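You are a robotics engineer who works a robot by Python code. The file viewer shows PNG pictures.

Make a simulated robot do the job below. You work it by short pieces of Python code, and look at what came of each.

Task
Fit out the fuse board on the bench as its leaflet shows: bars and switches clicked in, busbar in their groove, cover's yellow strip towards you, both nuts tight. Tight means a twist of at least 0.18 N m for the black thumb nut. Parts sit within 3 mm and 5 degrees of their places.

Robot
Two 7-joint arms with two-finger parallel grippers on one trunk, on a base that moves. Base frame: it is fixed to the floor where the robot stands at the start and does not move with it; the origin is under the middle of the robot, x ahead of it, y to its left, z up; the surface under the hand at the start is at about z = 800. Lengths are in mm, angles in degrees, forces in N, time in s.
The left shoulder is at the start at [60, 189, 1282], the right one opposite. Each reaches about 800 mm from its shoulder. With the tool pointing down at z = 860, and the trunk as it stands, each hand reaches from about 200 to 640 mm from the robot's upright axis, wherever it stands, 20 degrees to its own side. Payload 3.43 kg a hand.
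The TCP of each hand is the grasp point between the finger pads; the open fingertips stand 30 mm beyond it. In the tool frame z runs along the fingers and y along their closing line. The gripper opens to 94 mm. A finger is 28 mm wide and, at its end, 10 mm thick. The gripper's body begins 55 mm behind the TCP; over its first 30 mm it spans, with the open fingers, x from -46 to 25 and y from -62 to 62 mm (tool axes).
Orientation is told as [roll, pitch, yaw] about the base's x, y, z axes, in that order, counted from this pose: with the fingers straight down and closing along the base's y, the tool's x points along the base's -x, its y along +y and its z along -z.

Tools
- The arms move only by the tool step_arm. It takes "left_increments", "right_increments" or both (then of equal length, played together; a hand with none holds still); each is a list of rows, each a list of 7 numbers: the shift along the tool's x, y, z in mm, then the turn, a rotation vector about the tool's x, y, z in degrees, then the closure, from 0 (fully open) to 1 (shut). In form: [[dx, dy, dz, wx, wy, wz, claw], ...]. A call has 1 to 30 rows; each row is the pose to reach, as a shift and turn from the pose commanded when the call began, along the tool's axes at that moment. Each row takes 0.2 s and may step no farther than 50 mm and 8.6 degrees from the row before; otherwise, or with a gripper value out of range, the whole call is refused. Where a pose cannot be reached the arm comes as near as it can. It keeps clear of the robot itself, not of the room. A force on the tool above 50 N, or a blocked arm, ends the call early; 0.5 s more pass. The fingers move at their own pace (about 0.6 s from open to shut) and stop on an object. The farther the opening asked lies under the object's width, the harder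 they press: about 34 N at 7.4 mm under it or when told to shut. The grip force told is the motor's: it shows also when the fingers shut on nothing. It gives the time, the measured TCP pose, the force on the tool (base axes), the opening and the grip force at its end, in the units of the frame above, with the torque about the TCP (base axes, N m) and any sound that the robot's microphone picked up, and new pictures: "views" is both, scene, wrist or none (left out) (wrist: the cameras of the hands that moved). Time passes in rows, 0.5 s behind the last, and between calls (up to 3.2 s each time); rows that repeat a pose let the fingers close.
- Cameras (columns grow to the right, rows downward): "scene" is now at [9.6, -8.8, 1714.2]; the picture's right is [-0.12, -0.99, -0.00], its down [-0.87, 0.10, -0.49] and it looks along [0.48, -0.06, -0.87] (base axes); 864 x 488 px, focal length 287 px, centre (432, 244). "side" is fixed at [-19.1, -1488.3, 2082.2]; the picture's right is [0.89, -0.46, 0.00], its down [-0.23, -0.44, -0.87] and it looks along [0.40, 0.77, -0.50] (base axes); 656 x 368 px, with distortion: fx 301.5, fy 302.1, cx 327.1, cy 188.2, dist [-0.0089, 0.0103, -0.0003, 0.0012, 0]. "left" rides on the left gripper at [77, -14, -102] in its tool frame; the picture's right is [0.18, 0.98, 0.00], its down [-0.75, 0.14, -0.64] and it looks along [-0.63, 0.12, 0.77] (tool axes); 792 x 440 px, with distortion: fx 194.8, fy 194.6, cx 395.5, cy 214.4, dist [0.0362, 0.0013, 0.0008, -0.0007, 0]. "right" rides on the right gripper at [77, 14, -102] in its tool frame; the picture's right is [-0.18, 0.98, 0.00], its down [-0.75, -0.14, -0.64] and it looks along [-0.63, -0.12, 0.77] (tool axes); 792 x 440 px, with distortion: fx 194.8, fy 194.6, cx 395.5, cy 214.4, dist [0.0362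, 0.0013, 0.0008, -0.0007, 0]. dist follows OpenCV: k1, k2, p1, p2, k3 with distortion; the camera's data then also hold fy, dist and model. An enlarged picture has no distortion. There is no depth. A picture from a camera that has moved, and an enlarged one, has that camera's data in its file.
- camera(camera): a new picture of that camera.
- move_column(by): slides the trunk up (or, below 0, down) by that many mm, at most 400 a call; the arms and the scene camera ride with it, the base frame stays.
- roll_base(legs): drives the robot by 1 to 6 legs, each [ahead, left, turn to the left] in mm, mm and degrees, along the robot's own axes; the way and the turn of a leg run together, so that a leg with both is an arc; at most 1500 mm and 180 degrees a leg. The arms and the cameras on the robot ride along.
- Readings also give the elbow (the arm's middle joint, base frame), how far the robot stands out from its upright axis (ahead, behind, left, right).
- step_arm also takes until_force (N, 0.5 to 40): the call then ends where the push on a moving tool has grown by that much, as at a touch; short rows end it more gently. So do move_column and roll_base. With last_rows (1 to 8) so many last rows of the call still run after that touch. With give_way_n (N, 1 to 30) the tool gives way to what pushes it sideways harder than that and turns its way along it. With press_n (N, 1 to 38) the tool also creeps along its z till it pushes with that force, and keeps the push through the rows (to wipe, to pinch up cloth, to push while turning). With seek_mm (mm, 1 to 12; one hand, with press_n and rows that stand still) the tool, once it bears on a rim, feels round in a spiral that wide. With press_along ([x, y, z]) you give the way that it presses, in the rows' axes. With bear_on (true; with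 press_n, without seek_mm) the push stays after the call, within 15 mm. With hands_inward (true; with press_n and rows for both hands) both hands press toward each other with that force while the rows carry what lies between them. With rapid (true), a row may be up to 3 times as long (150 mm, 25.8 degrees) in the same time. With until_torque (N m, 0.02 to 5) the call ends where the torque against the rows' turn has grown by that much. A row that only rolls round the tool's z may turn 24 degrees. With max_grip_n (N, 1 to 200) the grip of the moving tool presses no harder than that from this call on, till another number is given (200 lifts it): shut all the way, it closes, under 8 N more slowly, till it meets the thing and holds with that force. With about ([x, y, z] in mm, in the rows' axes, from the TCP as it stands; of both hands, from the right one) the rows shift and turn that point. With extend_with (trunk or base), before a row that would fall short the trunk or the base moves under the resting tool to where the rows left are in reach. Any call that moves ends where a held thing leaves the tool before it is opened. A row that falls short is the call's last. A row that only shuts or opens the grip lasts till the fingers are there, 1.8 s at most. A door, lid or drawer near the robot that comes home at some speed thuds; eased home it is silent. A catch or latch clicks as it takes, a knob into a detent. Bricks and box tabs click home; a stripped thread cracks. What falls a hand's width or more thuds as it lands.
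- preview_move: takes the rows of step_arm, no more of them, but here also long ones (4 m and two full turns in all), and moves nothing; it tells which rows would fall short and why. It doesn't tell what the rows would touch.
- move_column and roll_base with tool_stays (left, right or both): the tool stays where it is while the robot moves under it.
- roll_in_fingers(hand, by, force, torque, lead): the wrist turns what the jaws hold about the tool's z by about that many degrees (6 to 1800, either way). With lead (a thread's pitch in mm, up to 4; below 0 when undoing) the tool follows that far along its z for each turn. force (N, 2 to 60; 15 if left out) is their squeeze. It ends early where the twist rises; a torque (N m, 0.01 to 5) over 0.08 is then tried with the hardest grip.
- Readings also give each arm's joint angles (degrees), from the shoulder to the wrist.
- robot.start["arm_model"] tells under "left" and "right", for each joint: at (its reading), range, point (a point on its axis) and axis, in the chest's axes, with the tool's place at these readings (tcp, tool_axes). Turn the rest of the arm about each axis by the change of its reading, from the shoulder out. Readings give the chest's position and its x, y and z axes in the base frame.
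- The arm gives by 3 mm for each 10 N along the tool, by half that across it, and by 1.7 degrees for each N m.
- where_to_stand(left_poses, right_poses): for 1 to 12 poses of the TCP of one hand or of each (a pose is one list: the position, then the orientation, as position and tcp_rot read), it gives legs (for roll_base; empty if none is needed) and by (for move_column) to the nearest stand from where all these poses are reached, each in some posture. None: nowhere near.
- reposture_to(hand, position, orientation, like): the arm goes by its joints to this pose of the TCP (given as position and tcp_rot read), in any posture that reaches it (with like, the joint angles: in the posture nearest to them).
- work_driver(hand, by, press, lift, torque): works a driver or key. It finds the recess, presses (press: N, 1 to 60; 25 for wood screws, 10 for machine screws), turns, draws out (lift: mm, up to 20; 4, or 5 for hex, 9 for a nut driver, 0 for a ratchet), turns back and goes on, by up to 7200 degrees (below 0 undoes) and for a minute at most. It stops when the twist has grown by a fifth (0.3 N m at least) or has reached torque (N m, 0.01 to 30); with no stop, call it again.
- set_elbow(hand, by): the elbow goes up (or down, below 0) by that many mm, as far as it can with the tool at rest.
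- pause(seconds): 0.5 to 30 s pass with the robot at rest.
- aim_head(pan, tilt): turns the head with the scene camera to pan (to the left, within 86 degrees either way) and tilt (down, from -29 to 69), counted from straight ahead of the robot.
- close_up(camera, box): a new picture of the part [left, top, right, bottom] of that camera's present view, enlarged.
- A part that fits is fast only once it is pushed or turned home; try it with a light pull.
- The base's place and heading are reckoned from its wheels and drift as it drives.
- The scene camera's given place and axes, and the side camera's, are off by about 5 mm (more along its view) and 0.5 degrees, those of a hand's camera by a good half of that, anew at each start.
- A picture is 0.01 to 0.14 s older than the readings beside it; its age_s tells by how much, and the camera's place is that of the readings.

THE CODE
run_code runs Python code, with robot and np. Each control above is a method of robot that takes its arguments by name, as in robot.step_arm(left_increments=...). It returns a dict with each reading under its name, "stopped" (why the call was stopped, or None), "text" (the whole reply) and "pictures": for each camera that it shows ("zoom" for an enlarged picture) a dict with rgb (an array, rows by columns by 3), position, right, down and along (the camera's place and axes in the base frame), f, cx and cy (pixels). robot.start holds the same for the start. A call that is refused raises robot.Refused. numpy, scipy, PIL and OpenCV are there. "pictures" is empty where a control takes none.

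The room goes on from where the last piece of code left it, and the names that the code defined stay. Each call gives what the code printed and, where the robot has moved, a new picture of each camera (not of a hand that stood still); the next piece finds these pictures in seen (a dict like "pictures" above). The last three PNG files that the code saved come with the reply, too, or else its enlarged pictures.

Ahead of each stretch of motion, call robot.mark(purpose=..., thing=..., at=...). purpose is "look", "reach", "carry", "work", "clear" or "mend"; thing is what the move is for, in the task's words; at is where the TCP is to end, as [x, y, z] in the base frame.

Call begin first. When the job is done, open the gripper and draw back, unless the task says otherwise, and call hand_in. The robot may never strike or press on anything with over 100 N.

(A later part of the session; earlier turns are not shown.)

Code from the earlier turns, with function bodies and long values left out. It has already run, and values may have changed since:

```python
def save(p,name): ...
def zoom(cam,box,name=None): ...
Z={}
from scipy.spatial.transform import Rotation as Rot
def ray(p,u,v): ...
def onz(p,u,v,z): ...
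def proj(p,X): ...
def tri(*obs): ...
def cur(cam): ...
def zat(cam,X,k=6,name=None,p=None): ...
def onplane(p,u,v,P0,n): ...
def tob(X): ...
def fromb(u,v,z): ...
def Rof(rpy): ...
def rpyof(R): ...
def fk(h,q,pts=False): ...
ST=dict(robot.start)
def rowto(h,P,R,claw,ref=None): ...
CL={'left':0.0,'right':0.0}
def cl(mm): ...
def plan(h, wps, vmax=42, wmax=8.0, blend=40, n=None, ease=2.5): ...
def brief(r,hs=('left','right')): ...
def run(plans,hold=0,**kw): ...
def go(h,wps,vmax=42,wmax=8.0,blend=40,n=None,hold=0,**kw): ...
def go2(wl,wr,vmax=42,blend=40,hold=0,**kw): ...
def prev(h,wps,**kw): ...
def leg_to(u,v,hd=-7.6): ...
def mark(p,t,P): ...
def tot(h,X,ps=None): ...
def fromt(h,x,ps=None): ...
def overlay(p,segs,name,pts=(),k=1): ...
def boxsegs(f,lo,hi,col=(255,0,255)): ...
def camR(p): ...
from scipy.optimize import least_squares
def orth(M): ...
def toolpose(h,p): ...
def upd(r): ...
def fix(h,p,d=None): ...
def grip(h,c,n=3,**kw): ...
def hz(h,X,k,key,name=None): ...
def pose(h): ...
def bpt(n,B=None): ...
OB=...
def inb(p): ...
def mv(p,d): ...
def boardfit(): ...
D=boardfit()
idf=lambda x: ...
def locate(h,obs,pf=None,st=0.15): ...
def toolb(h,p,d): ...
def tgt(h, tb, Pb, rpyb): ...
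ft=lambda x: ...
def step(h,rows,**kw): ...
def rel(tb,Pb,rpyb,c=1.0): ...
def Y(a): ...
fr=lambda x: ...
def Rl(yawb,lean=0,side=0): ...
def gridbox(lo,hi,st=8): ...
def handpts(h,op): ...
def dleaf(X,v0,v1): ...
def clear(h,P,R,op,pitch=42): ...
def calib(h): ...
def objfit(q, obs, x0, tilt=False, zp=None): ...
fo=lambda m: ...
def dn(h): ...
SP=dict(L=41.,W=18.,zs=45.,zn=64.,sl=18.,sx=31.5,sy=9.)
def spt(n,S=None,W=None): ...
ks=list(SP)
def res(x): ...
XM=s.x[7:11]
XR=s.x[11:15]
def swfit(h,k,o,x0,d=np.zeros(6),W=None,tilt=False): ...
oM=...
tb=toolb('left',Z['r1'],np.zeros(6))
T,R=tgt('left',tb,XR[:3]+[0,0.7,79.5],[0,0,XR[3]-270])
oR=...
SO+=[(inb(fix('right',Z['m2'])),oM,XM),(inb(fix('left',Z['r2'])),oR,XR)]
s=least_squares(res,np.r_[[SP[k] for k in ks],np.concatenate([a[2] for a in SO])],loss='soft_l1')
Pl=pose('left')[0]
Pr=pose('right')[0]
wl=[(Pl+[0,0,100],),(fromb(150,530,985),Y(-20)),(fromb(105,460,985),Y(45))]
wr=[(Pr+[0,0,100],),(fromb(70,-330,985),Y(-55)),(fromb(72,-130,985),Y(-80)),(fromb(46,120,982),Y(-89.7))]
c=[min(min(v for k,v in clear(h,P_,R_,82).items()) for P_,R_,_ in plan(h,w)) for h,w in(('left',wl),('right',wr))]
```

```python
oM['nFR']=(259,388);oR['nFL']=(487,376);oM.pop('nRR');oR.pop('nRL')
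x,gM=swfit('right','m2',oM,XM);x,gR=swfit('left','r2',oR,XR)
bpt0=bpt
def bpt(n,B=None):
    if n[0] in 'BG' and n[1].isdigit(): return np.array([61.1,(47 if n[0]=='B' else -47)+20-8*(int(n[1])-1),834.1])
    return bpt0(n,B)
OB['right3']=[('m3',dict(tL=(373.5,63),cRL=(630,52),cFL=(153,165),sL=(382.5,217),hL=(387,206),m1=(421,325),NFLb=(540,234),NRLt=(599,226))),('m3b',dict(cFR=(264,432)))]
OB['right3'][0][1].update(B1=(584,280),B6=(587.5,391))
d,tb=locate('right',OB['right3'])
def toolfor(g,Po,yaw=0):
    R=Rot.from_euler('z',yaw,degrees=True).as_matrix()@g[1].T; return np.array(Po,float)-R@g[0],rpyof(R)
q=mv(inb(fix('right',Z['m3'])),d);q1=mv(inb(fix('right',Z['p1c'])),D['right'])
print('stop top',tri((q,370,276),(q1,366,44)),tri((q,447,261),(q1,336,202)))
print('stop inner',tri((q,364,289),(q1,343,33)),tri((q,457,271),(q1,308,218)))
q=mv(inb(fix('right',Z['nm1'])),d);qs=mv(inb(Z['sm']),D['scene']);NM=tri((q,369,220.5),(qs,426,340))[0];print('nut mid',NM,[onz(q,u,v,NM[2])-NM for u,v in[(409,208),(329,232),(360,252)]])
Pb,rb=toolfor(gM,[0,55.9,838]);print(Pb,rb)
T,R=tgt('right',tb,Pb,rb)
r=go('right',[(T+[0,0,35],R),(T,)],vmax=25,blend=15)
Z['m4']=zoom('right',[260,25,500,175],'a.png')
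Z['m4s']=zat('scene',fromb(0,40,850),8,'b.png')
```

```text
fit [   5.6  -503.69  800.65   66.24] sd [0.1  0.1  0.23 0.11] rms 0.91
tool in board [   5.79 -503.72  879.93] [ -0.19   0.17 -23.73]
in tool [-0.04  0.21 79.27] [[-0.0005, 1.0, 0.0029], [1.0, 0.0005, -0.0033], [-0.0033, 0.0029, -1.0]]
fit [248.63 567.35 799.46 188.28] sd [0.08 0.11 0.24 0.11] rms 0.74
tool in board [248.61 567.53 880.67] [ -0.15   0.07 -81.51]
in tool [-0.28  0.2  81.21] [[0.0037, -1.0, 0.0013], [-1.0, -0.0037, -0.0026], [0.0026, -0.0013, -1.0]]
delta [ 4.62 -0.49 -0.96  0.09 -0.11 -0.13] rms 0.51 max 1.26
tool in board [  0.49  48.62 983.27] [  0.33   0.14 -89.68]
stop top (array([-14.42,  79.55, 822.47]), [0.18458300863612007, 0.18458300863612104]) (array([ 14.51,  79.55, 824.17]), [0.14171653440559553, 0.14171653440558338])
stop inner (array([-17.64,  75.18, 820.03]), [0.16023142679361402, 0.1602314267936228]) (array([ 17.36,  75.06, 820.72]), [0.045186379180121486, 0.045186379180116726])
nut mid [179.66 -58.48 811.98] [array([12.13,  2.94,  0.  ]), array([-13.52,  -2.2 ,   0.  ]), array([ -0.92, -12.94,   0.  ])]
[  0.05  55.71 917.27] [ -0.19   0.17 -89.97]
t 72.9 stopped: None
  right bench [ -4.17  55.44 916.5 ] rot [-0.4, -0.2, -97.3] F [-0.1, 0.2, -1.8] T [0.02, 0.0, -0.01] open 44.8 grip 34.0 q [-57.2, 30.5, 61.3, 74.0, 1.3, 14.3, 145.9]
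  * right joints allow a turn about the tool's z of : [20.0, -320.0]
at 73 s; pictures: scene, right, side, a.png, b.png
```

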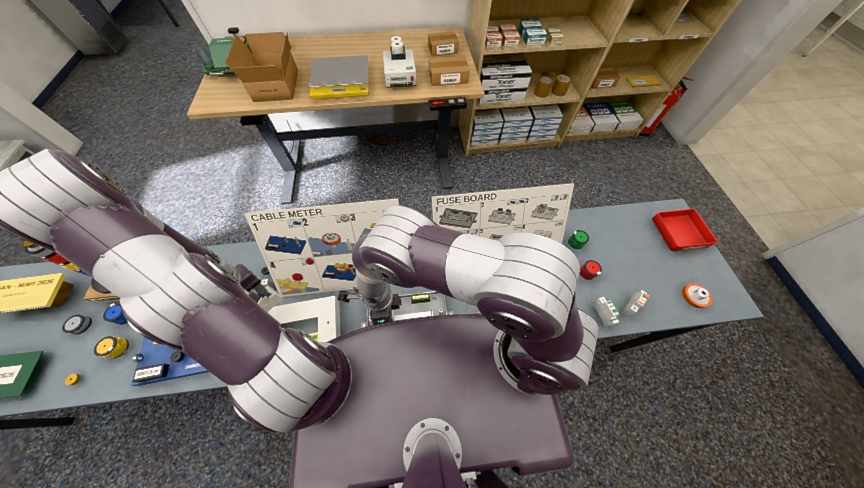

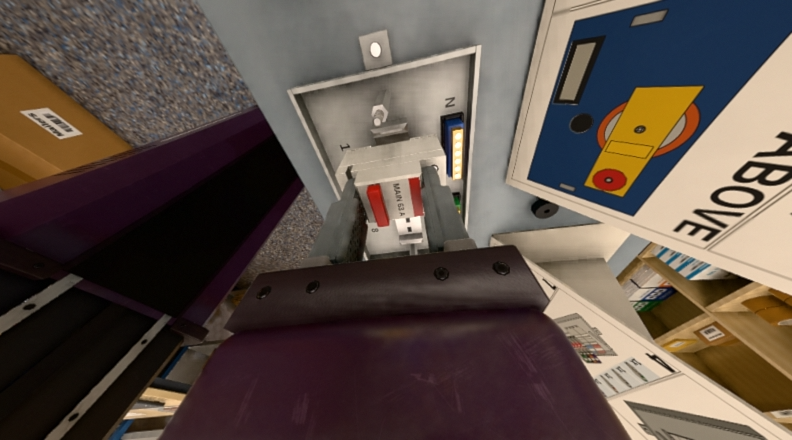

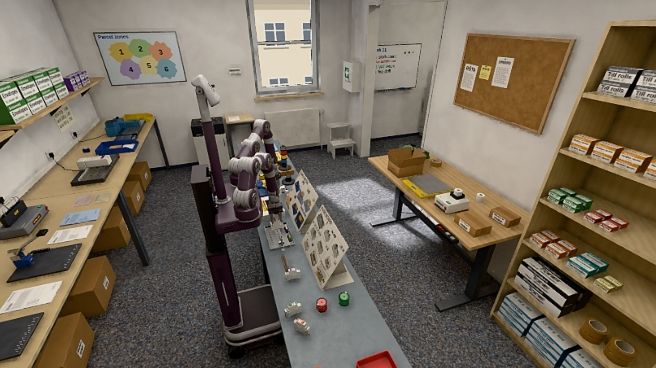

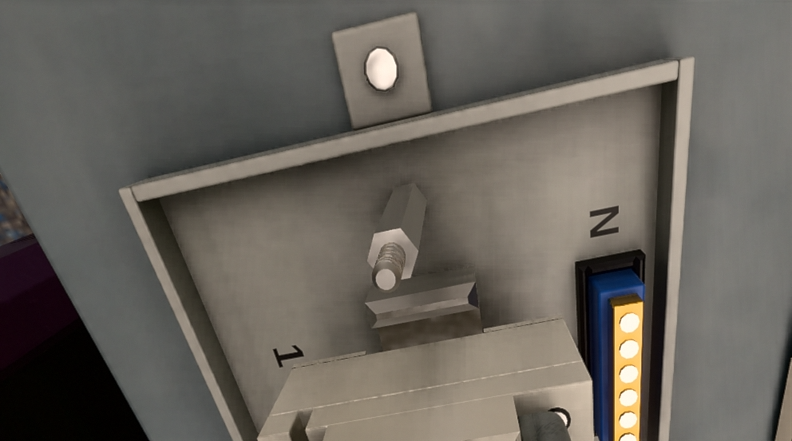

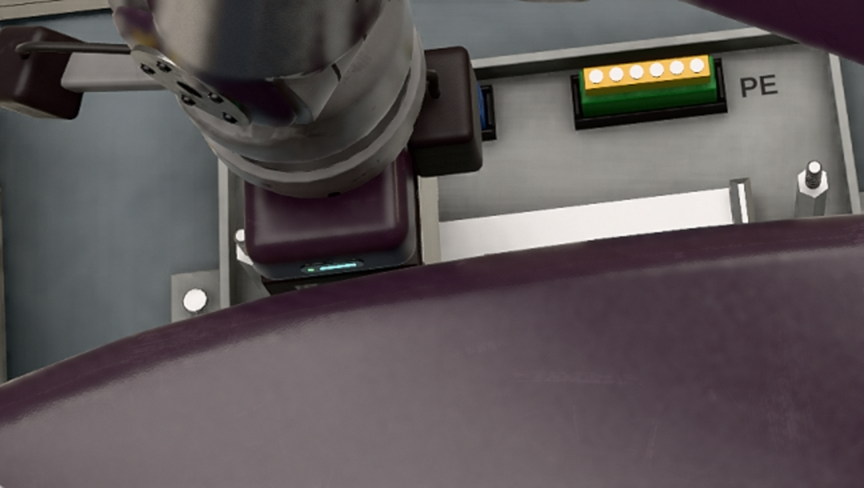

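```python
d,tb=locate('right',[('m4',dict(tL=(381,68.5),cRL=(694,57),cFL=(119,189),sL=(385.5,279.5),NFLb=(576,262),NRLt=(645,252),B1=(629.5,322.5),B2=(628.5,349),B3=(628,374),B4=(627,397.5),B5=(626.5,420)))])
def held(tb,g): 
    P=tb[0]+tb[1]@g[0];print('held part at',P,Rot.from_matrix(tb[1]@g[1]).as_euler('xyz',degrees=True));return P
held(tb,gM)
rows=[rel(tb,*toolfor(gM,[0,55.8,z])) for z in (834,827,820,815,813.5)]
r=step('right',rows,until_force=5)
Z['m5']=zoom('right',[260,25,500,175],'a.png')
Z['m5b']=zoom('right',[310,135,490,255],'b.png')
```

```text
delta [ 4.18  0.58 -1.6  -0.19 -0.09 -0.08] rms 0.5 max 1.01
tool in board [  1.05  55.97 916.58] [ -0.37  -0.21 -89.73]
held part at [  0.75  55.65 837.3 ] [-0.37  0.18  0.24]
t 74.4 stopped: None
  right bench [ -5.11  56.42 894.3 ] rot [-0.4, 0.2, -97.7] F [-0.2, 0.2, -1.6] T [-0.06, -0.01, 0.0] open 44.8 grip 33.9 q [-57.3, 34.9, 61.6, 71.1, 2.6, 12.2, 145.3]
  * right joints allow a turn about the tool's z of : [20.0, -320.0]
at 74 s; pictures: scene, right, side, a.png, b.png
```

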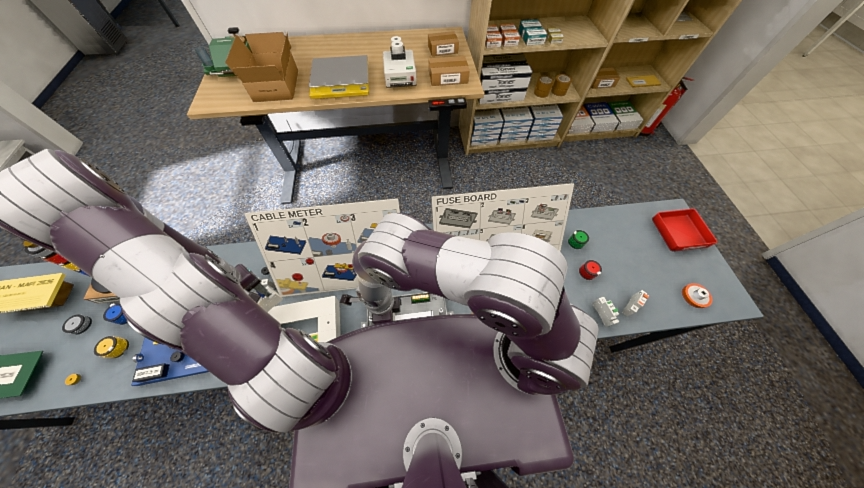

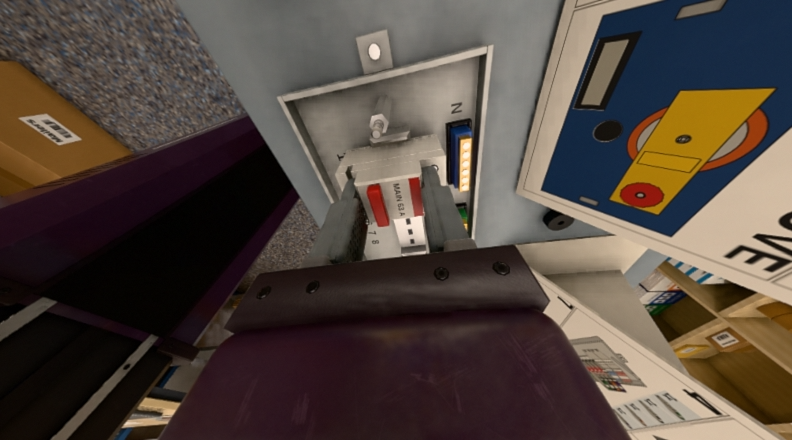

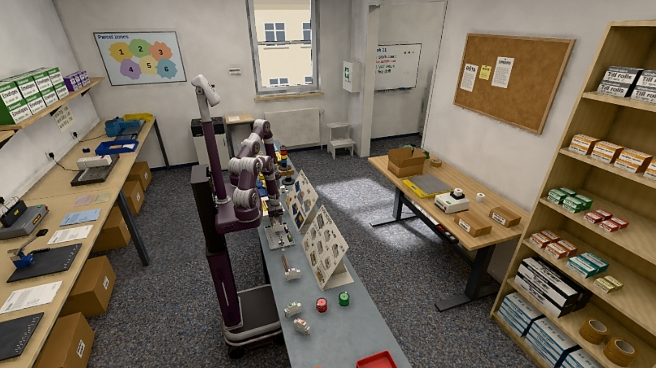

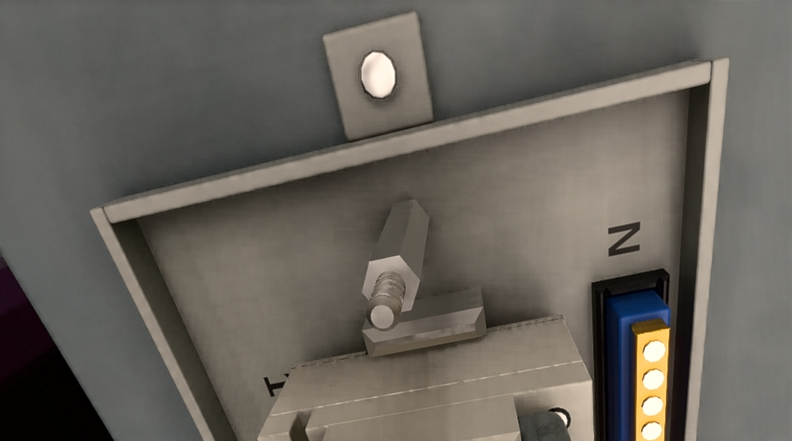

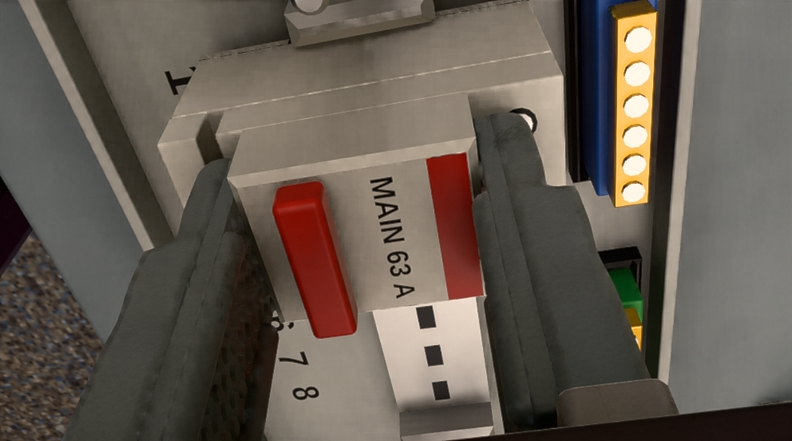

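```python
d,tb=locate('right',[('m5',dict(tL=(378.5,74.5),cRL=(729,58),cFL=(90,210),sL=(382,317),NFLb=(591,282),NRLt=(669,271),B1=(654.5,351),B4=(651.5,431))),('m5b',dict(B1=(638,39.5),B6=(633,192),m4=(426.5,317),m5=(434,355),m6=(441,390)))])
held(tb,gM)
mark('work','red main switch',fromb(-5,56,886))
rows=[rel(tb,*toolfor(gM,[0,55.9,z])) for z in (812.5,810.5,808.5,806.5,804.5,802.5,800.5,798.5,797)]
r=step('right',rows,until_force=22)
print(tob(pose('right')[0])+d[:3]-[0,0,79.3])
Z['m6']=zoom('right',[260,25,500,175],'a.png')
```

```text
delta [ 3.87 -0.64 -1.7  -0.11 -0.17 -0.3 ] rms 0.63 max 1.8
tool in board [ -0.81  56.33 894.02] [ -0.27   0.33 -90.29]
held part at [ -0.97  56.74 814.75] [ 0.16  0.08 -0.32]
t 76.7 stopped: stopped in row 9 (right hand): the force on the tool changed by as much as was asked; the commanded pose now lies on the row's line, as far along as the tool got
  right bench [ -4.1   55.65 886.9 ] rot [0.2, 0.1, -97.4] F [-2.9, 1.0, -0.6] T [-0.02, 0.02, -0.01] open 44.8 grip 33.7 q [-57.3, 36.6, 61.4, 70.2, 0.4, 11.5, 146.9]
  * right joints allow a turn about the tool's z of : [20.0, -320.0]
  * heard : snap
  * stopped in row 9 (right hand) : the force on the tool changed by as much as was asked; the commanded pose now lies on the row's line, as far along as the tool got
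[  0.01  55.31 805.53]
at 77 s; pictures: scene, right, side, a.png
```

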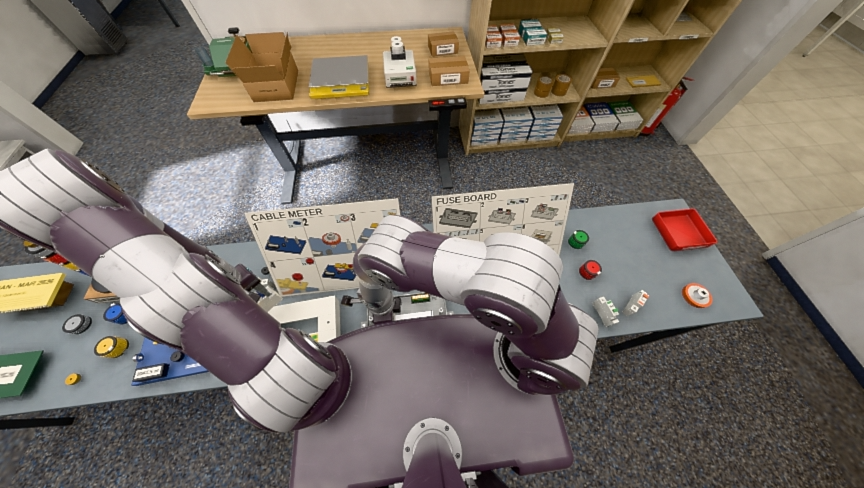

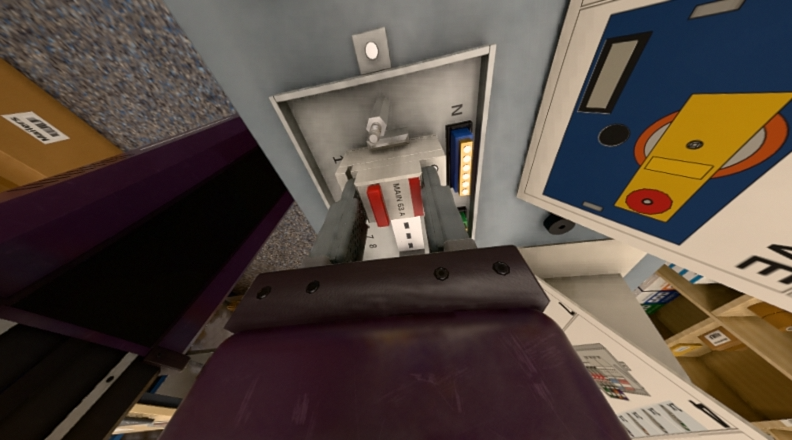

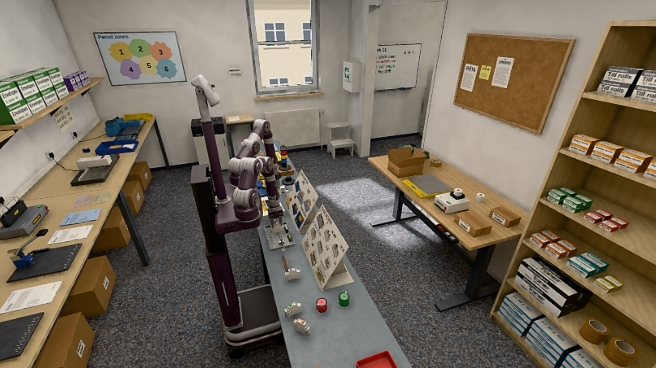

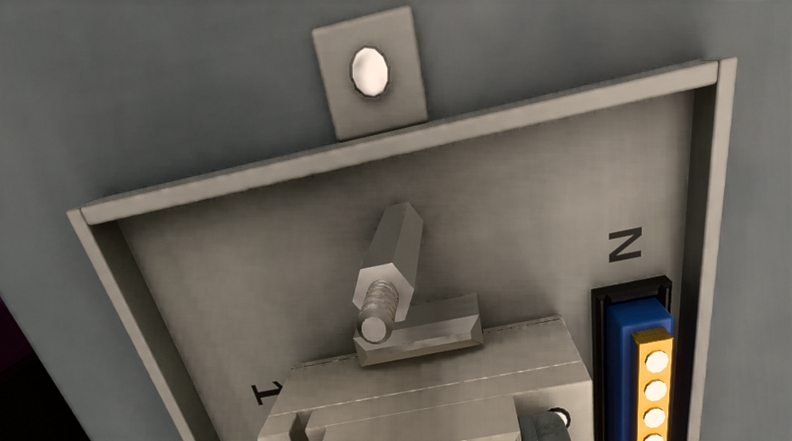

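```python
d,tb=locate('right',[('m6',dict(tL=(369.5,71),cRL=(737,57),cFL=(66,212),sL=(374,329),NFLb=(590,289),NRLt=(672,278),B1=(657.5,361.5),B2=(656.5,390.5),B3=(655,417.5)))]);held(tb,gM)
def pull(h,F=5.5):
    z=(ST[h+'_force'][2]+F)*0.32
    r=step(h,[[0,0,-z/2,0,0,0,1],[0,0,-z,0,0,0,1],[0,0,-z,0,0,0,1]])
    return (z if ST[h+'_force'][2]<-3.5 and 'heard' not in r else None)
z=pull('right',6.5)
B32=tob([364.8,-313.9,800])+[-3,0,0];print(B32)
if z:
    mark('clear','red main switch',pose('right')[0]+[0,0,60])
    r=step('right',[[0,0,z*.7,0,0,0,cl(60)]]*2)
    Pr=pose('right')[0]
    wr=[(Pr+[0,0,70],),(fromb(35,-220,955),),(fromb(B32[0],B32[1]-6.5,950),Y(-92.3),cl(66)),(fromb(B32[0],B32[1]-6.5,920),)]
    wl=[(fromb(45,260,985),Y(80)),]
    if prev('right',wr) and prev('left',wl):
        mark('reach','purple breaker',fromb(B32[0],B32[1]-6.5,880))
        r=go('right',wr)
        hz('right',fromb(B32[0],B32[1],850),3.5,'s1','a.png')
        Z['ms']=zat('scene',fromb(20,20,850),6,'b.png')
```

```text
delta [ 3.56 -0.27 -0.47 -0.15 -0.23 -0.3 ] rms 0.62 max 1.64
tool in board [ -0.07  55.8  885.84] [  0.29   0.09 -89.9 ]
held part at [  0.54  55.89 806.56] [-0.08 -0.48  0.07]
t 77.3 stopped: None
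  right bench [ -4.1   55.65 886.9 ] rot [0.2, 0.1, -97.4] F [-1.8, 4.1, -7.9] T [0.01, 0.02, -0.05] open 44.8 grip 33.6 q [-57.4, 36.4, 61.5, 70.4, 0.4, 11.2, 147.0]
  * right joints allow a turn about the tool's z of : [20.0, -320.0]
[  -3.21 -389.35  800.  ]
t 77.8 stopped: None
  right bench [ -4.37  55.41 887.3 ] rot [0.1, 0.1, -97.4] F [-0.6, 0.0, -0.3] T [-0.04, -0.01, -0.04] open 60.9 grip 0.0 q [-57.4, 36.6, 61.4, 70.3, 0.3, 11.5, 147.1]
  * right joints allow a turn about the tool's z of : [20.0, -320.0]
16 rows: every row is in reach
7 rows: every row is in reach
t 81.4 stopped: None
  right bench [  -3.78 -396.58  919.6 ] rot [-0.1, 0.3, -100.2] F [-0.3, -0.2, 0.8] T [-0.01, 0.01, -0.01] open 66.3 grip 0.1 q [43.0, 9.5, 84.9, 79.4, 1.7, 6.5, 48.2]
  * right joints allow a turn about the tool's z of : [280.0, -360.0]
at 81 s; pictures: scene, right, side, a.png, b.png
```

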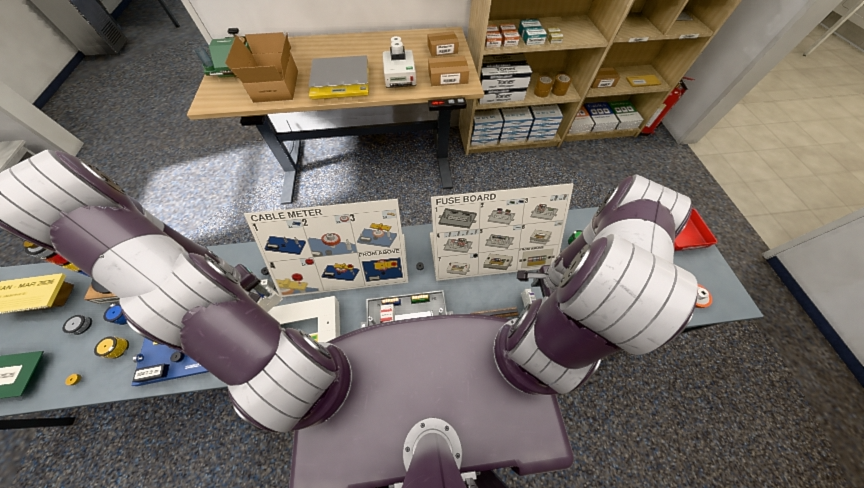

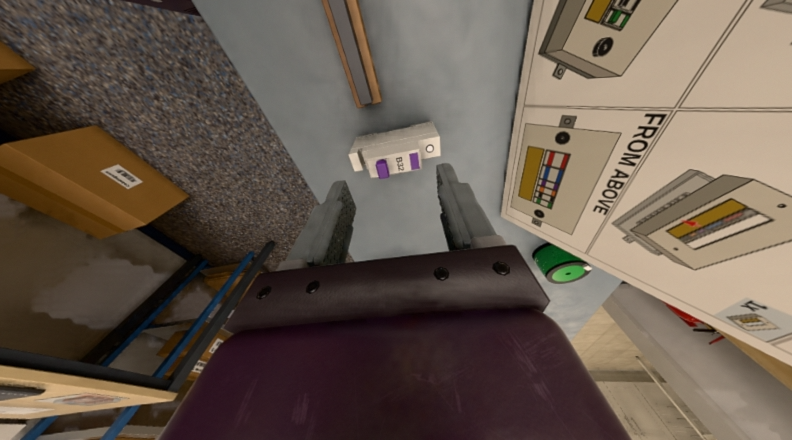

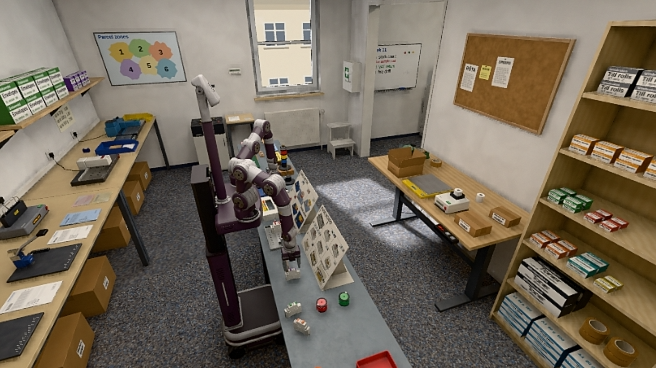

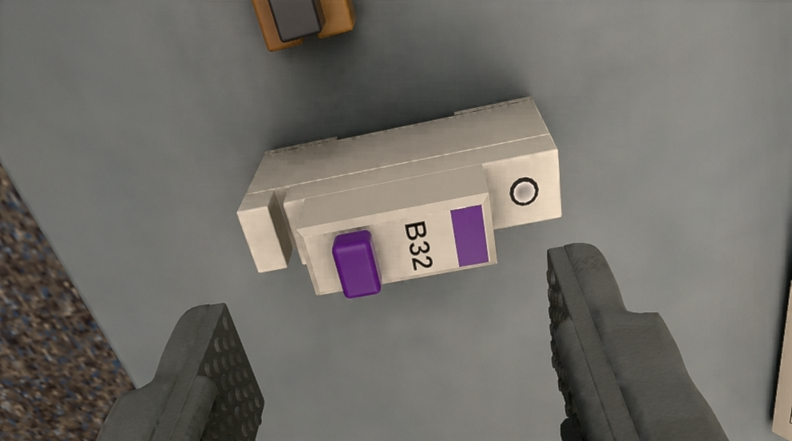

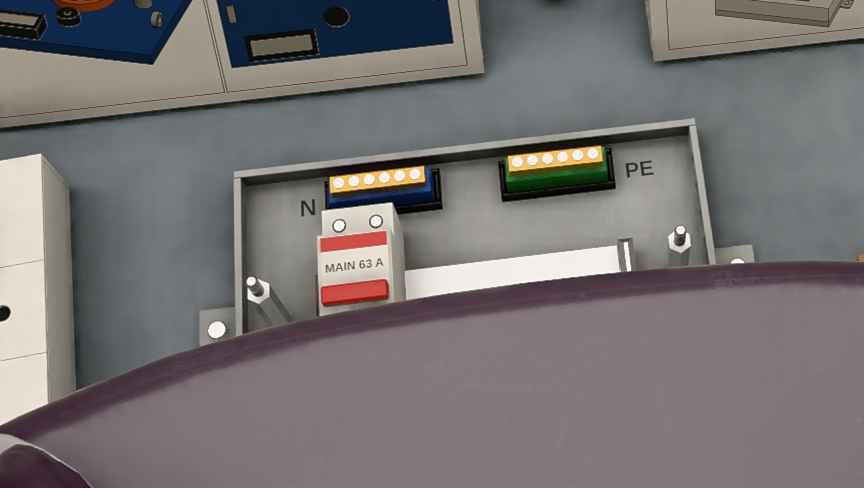

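```python
Pb,rb=toolfor(gR,[0,18.6-5,826]);print(Pb,rb)
T=fromb(*(Pb-[5.5,1,0]))
w=[(fromb(40,230,985),Y(78)),([T[0],T[1],985],[rb[0],rb[1],rb[2]-7.25]),(T+[0,0,40],),(T,)]
if prev('left',w):
    mark('carry','blue RCD switch',fromb(-5,18,887))
    pl=plan('left',w[:-1],vmax=38,blend=22);pl+= [(T+[0,0,z],pl[-1][1],1.0) for z in(27,14,5,0)]
    r=run({'left':pl})
    Z['r3']=zoom('left',[290,0,530,150],'a.png')
    Z['r3b']=zoom('left',[290,120,500,255],'b.png')
```

```text
[ -0.01  13.43 907.21] [-0.15  0.07 90.21]
14 rows: every row is in reach
t 86.2 stopped: None
  left bench [ -7.42  14.04 906.1 ] rot [-0.1, -0.1, 82.8] F [-0.4, 0.2, -1.6] T [0.01, 0.0, 0.01] open 44.6 grip 33.8 q [-36.6, 61.8, 9.7, 132.9, 0.3, -24.6, 126.4]
  * left joints allow a turn about the tool's z of : [290.0, -40.0]
at 86 s; pictures: scene, left, side, a.png, b.png
```

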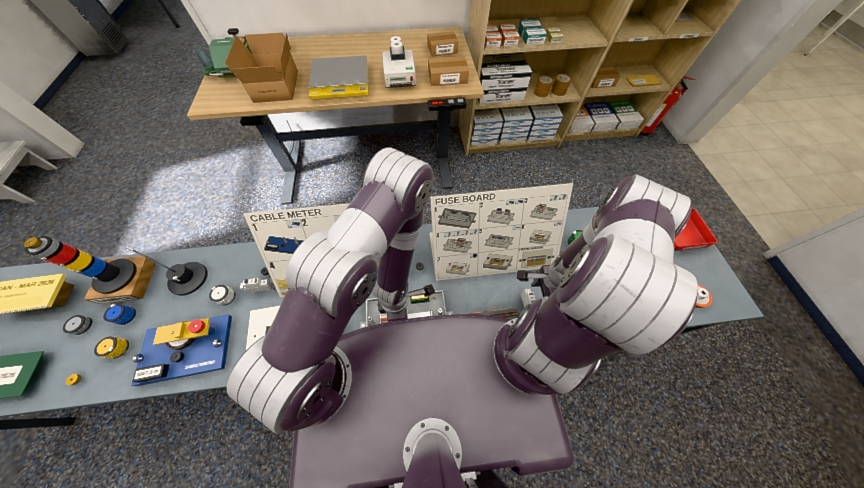

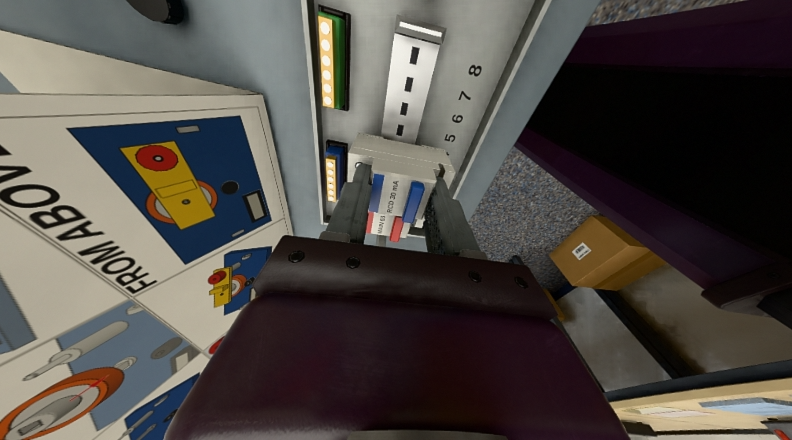

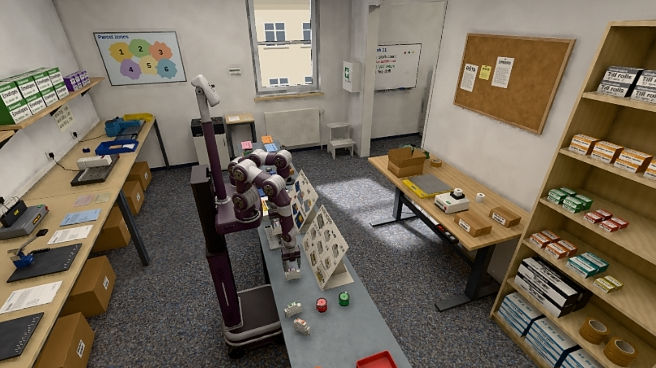

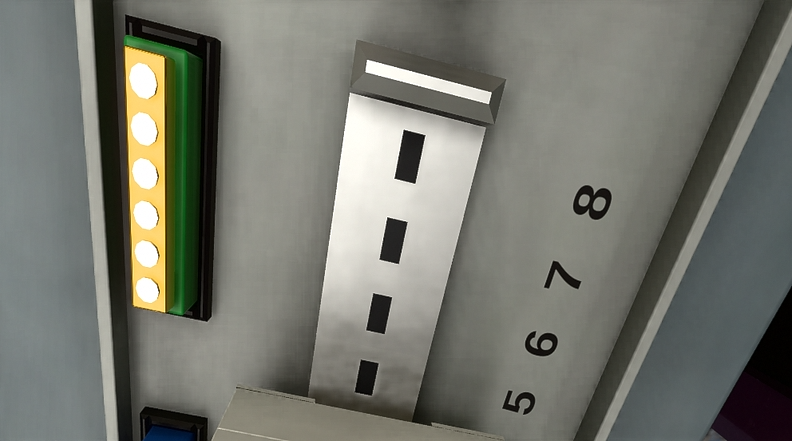

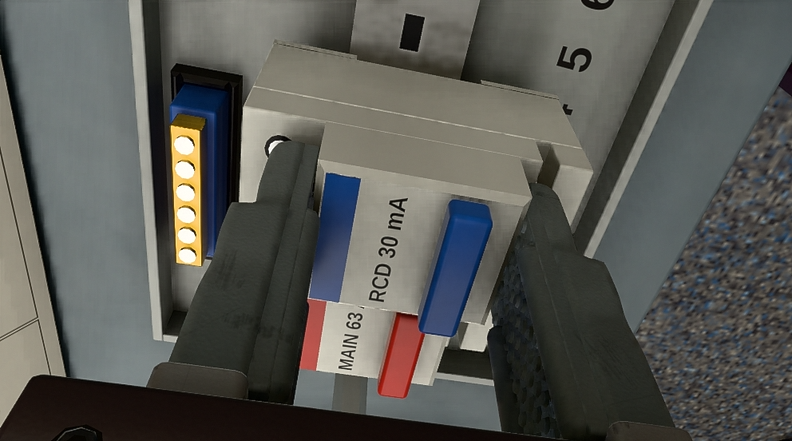

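```python
OB['left4']=[('r3',dict(m6=(409,157),m5=(393,241),m4=(379,313.5),m3=(367,377),G6=(143.5,81),G5=(144.5,129.5),G4=(145.5,174),G3=(146,215.5),G2=(147,254),G1=(147.5,290),PFRb=(221,40),PFLb=(211,318))),('r3b',dict(B6=(184.5,145.5),B1=(187.5,256),cRL=(154,340)))]
d,tb=locate('left',OB['left4']);held(tb,gR)
x,gR2=swfit('left','r3b',dict(bRR=(276,40),bFR=(558,96),sRR=(244,107),sFR=(593,171),nRR=(319,159),nFR=(532,196),nFL=(483,324),lRR=(357,56),lFR=(481,81),kRR=(326,122),kFR=(519,157)),[0,14,826,0],d=d)
rows=[rel(tb,*toolfor(gR,[0,v,z])) for v,z in ((16.5,822),(18,818),(18.4,815),(18.4,813.5))]
r=step('left',rows,until_force=5)
Z['r4']=zoom('left',[290,0,530,150],'a.png')
```

```text
delta [ 2.71 -0.2   0.56 -0.18  0.1  -0.31] rms 0.49 max 1.14
tool in board [ -2.94  13.11 906.29] [-0.13  0.1  90.02]
held part at [ -2.95  13.24 825.08] [-0.03  0.02 -0.19]
fit [ -3.06  13.6  824.47  -0.19] sd [0.09 0.15 0.32 0.14] rms 0.58
tool in board [ -2.94  13.11 906.29] [-0.13  0.1  90.02]
in tool [-0.64  0.31 81.82] [[0.0036, -1.0, 0.0018], [-1.0, -0.0036, -0.0022], [0.0022, -0.0018, -1.0]]
t 87.3 stopped: None
  left bench [ -3.25  18.33 896.  ] rot [-0.1, -0.1, 82.8] F [0.1, 0.1, -0.5] T [-0.01, -0.01, -0.01] open 44.6 grip 34.2 q [-35.1, 63.8, 10.2, 131.1, 0.3, -25.2, 124.9]
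  * left joints allow a turn about the tool's z of : [290.0, -40.0]
at 87 s; pictures: scene, left, side, a.png
```

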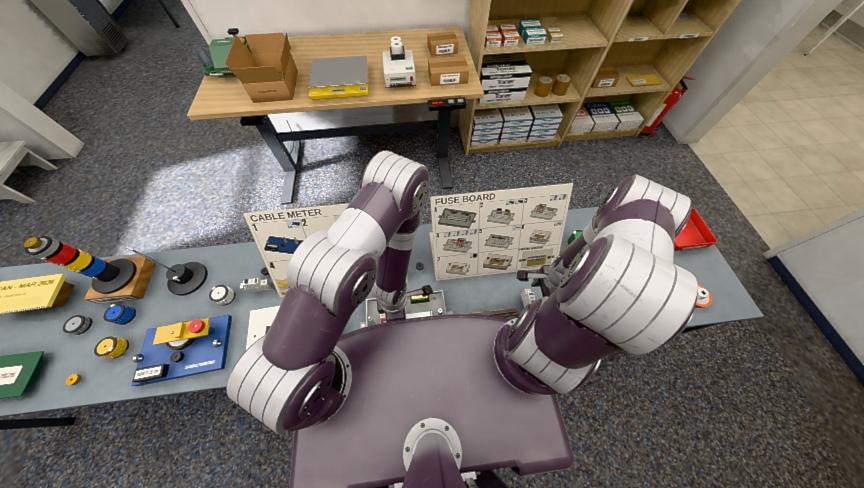

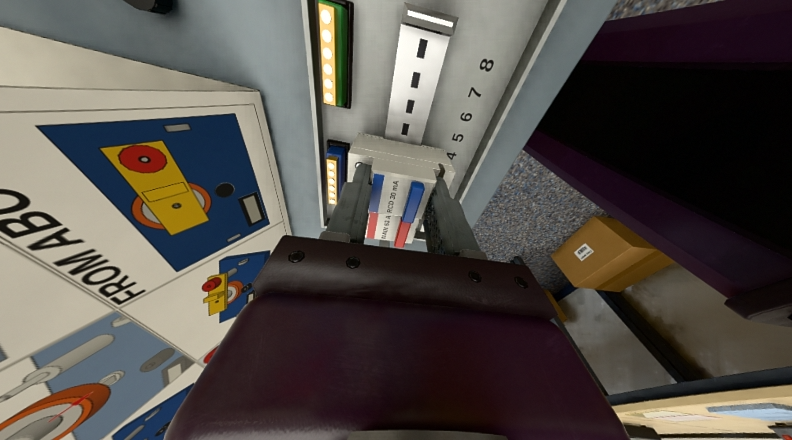

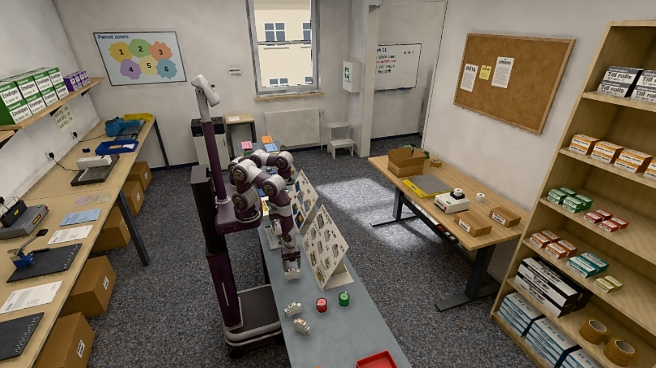

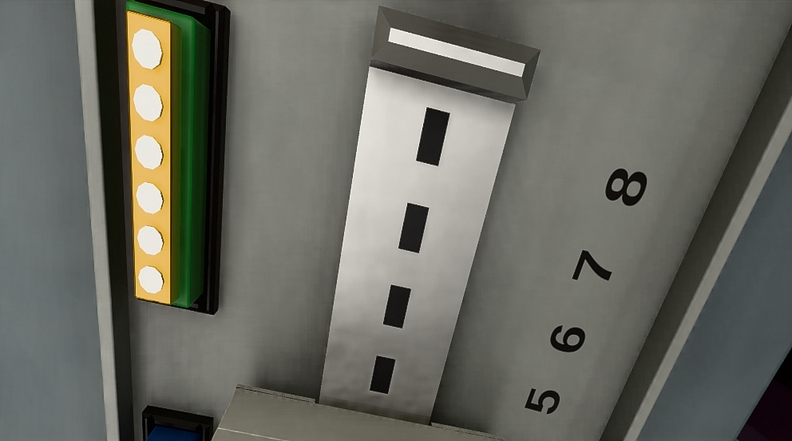

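```python
d,tb=locate('left',[('r4',dict(m6=(433,136.5),m5=(413.5,228),m4=(396.5,306.5),m3=(382.5,375),G6=(147,49.5),G5=(148,103),G4=(149,152.5),G3=(149.5,198),G2=(150.5,240.5),G1=(151,280),PFRb=(230,7),PFLb=(218,312)))]);held(tb,gR)
mark('work','blue RCD switch',fromb(-3,18,888))
def presson(h,tb,g,v,u=0,F=22):
    z0=(tb[0]+tb[1]@g[0])[2]
    zs=[z0-0.7]+list(np.arange(min(z0-2.5,811),796,-2.0))
    r=step(h,[rel(tb,*toolfor(g,[u,v,z])) for z in zs],until_force=F)
    print('bottom',tob(pose(h)[0])[2]+d[2]-g[0][2]);return r
r=presson('left',tb,gR,18.5)
if 'heard' in r: z=pull('left',6.5)
Z['r5']=zoom('left',[290,100,530,255],'a.png')
Z['b16s']=zat('scene',fromb(175,480,850),7,'b.png')
```

```text
delta [ 2.39  1.01  0.29  0.    0.05 -0.26] rms 0.63 max 2.14
tool in board [  0.74  17.65 895.44] [-0.14 -0.06 90.13]
held part at [  0.74  18.02 814.23] [ 0.14  0.01 -0.08]
t 89.5 stopped: stopped in row 9 (left hand): the force on the tool changed by as much as was asked; the commanded pose now lies on the row's line, as far along as the tool got
  left bench [ -4.97  20.62 888.7 ] rot [-0.1, 0.0, 82.8] F [0.0, -0.2, -1.4] T [-0.07, -0.04, -0.28] open 44.6 grip 33.4 q [-35.0, 65.1, 10.8, 129.8, 0.2, -25.9, 124.9]
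  * left joints allow a turn about the tool's z of : [290.0, -40.0]
  * heard : snap
  * stopped in row 9 (left hand) : the force on the tool changed by as much as was asked; the commanded pose now lies on the row's line, as far along as the tool got
bottom 807.4120570706093
t 90.2 stopped: None
  left bench [ -4.97  20.62 888.7 ] rot [-0.1, 0.0, 82.8] F [1.2, 2.2, -5.0] T [-0.02, 0.0, -0.28] open 44.6 grip 34.2 q [-35.1, 65.1, 10.8, 129.8, 0.3, -25.9, 125.0]
  * left joints allow a turn about the tool's z of : [290.0, -40.0]
at 90 s; pictures: scene, left, side, a.png, b.png
```

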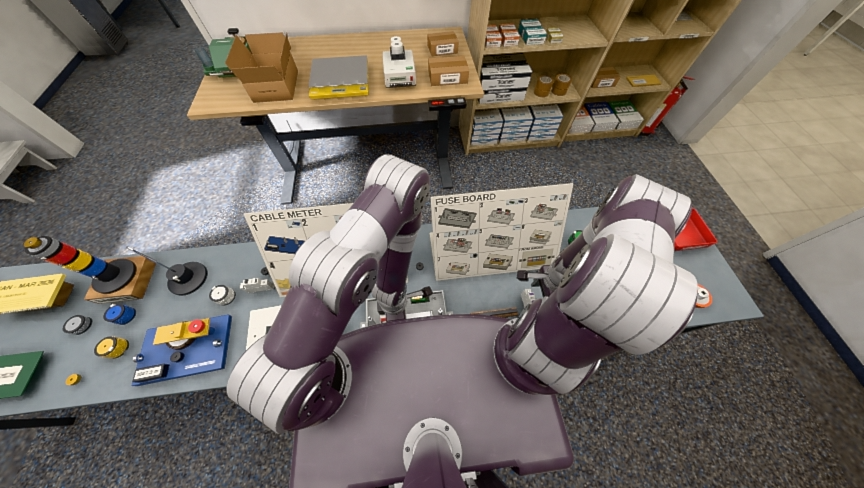

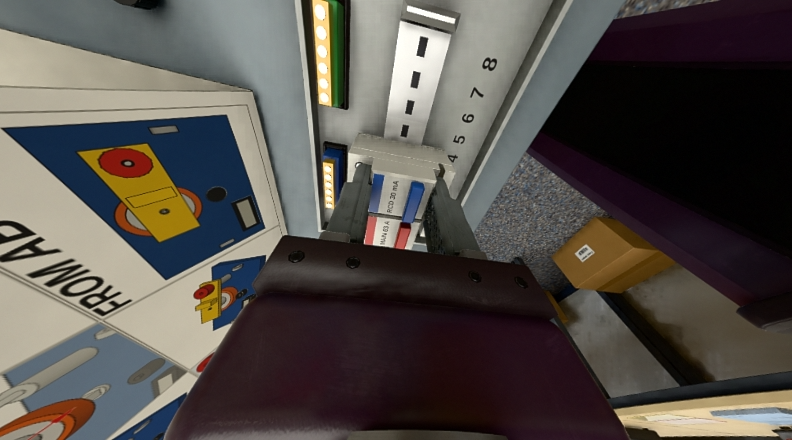

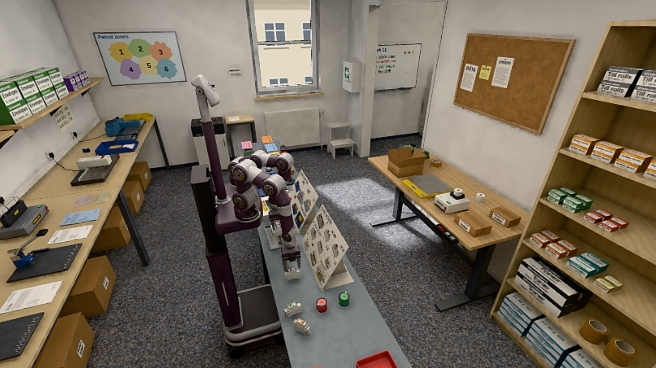

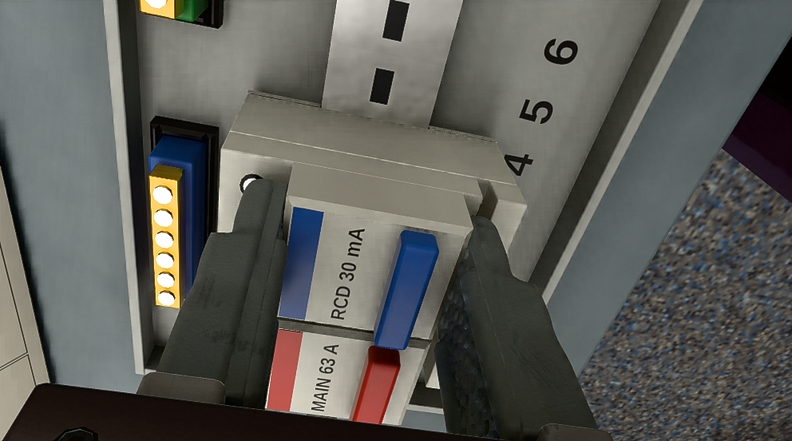

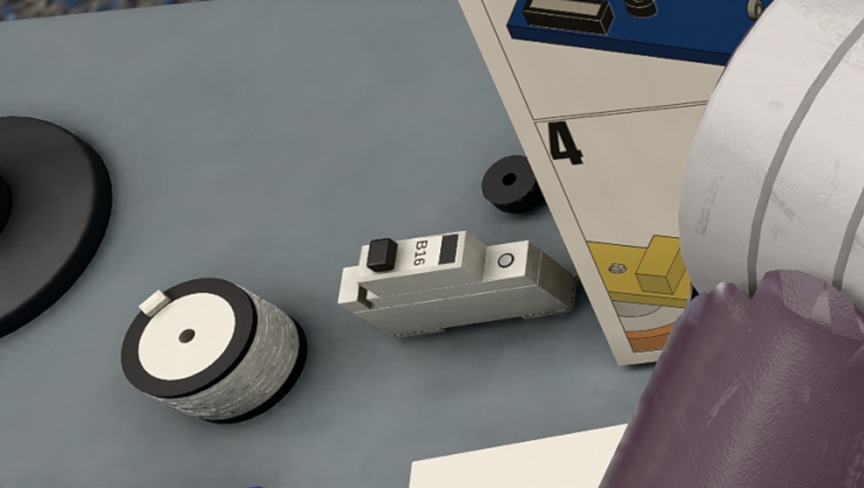

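```python
r=step('left',[[0,0,-0.7,0,0,0,1]]*2);ok=ST['left_force'][2]<-5 and 'heard' not in r
q=inb(Z['b16s']);C=[onz(q,u,v,865) for u,v in [(466,231),(462,266),(357,282),(362,246)]];B16=np.mean(C,0);e=C[0]+C[1]-C[2]-C[3];a16=np.degrees(np.arctan2(e[1],e[0]));print(C,B16,a16)
q=inb(fix('left',Z['ll3']));print(onz(q,331,13,846),onz(q,448,33,846))
G=fromb(B16[0]-6.5-2,B16[1]+1,880);Rg=Rof(Y(a16+90))
P=pose('left')[0];CL['left']=cl(60)
w=[(P+[0,0,70],),(fromb(45,220,958),Y(45)),(G+[0,0,75],Rg,cl(64)),(G+[0,0,40],)]
print(clear('left',G,Rg,64),clear('left',G+[0,0,40],Rg,64))
if ok and prev('left',w+[(G,)]):
    mark('clear','blue RCD switch',P+[0,0,60])
    r=step('left',[[0,0,2,0,0,0,cl(60)]]*2)
    mark('reach','black breaker',G)
    r=go('left',w)
    hz('left',fromb(B16[0],B16[1],850),3.5,'t1','a.png')
else: CL['left']=1
o32=dict(bFL=(265,152),bRL=(531,96),sFL=(237,212),sRL=(558,148),sFR=(258,272),sRR=(562,217),nFL=(296,229),nRL=(490,191),nFR=(317,295),nRR=(497,263),wRC=(524,191.5),lFL=(338,138),lRL=(455,113))
WN=SP['W']-9.32
X32,_=swfit('right','s1',o32,[-3,-389,800,-2],W=WN)
```

```text
t 90.7 stopped: None
  left bench [ -4.97  20.62 888.7 ] rot [-0.1, 0.0, 82.8] F [1.0, 2.6, -10.7] T [-0.07, -0.08, -0.32] open 44.6 grip 34.6 q [-35.2, 65.0, 10.9, 129.8, 0.3, -25.9, 125.0]
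  * left joints allow a turn about the tool's z of : [290.0, -40.0]
[array([172.69, 456.49, 865.  ]), array([155.56, 455.23, 865.  ]), array([153.05, 500.51, 865.  ]), array([170.54, 501.83, 865.  ])] [162.96 478.51 865.  ] -87.05001049011835
[159.63 441.65 846.  ] [155.79 510.57 846.  ]
{'body': 16, 'box': 41, 'cam': 112, 'wrist': 61, 'fing': 18, 'fore': 92, 'reach': 477} {'body': 35, 'box': 47, 'cam': 131, 'wrist': 77, 'fing': 22, 'fore': 109, 'reach': 477}
18 rows: every row is in reach
t 91.3 stopped: None
  left bench [ -4.2   19.41 887.9 ] rot [-0.2, -0.1, 83.1] F [-0.2, -0.5, -1.0] T [-0.02, 0.01, 0.01] open 59.6 grip 0.0 q [-35.0, 64.9, 10.8, 129.8, 0.2, -25.7, 125.3]
  * left joints allow a turn about the tool's z of : [290.0, -40.0]
t 96.1 stopped: None
  left bench [154.94 479.5  920.4 ] rot [-0.5, 0.0, -4.5] F [-0.3, 0.7, -0.5] T [-0.01, -0.01, -0.02] open 62.6 grip 0.1 q [44.1, 75.8, -7.4, 82.2, 0.6, 29.7, -42.0]
  * left joints allow a turn about the tool's z of : [130.0, -210.0]
fit [   0.13 -386.3   799.28   -1.76] sd [0.08 0.15 0.37 0.13] rms 0.89
tool in board [  -2.17 -394.87  918.59] [ -0.2    0.27 -92.55]
in tool [  8.11   2.34 119.34] [[0.0138, 0.9999, 0.0047], [0.9999, -0.0137, -0.0035], [-0.0035, 0.0047, -1.0]]
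at 96 s; pictures: scene, left, side, a.png
```

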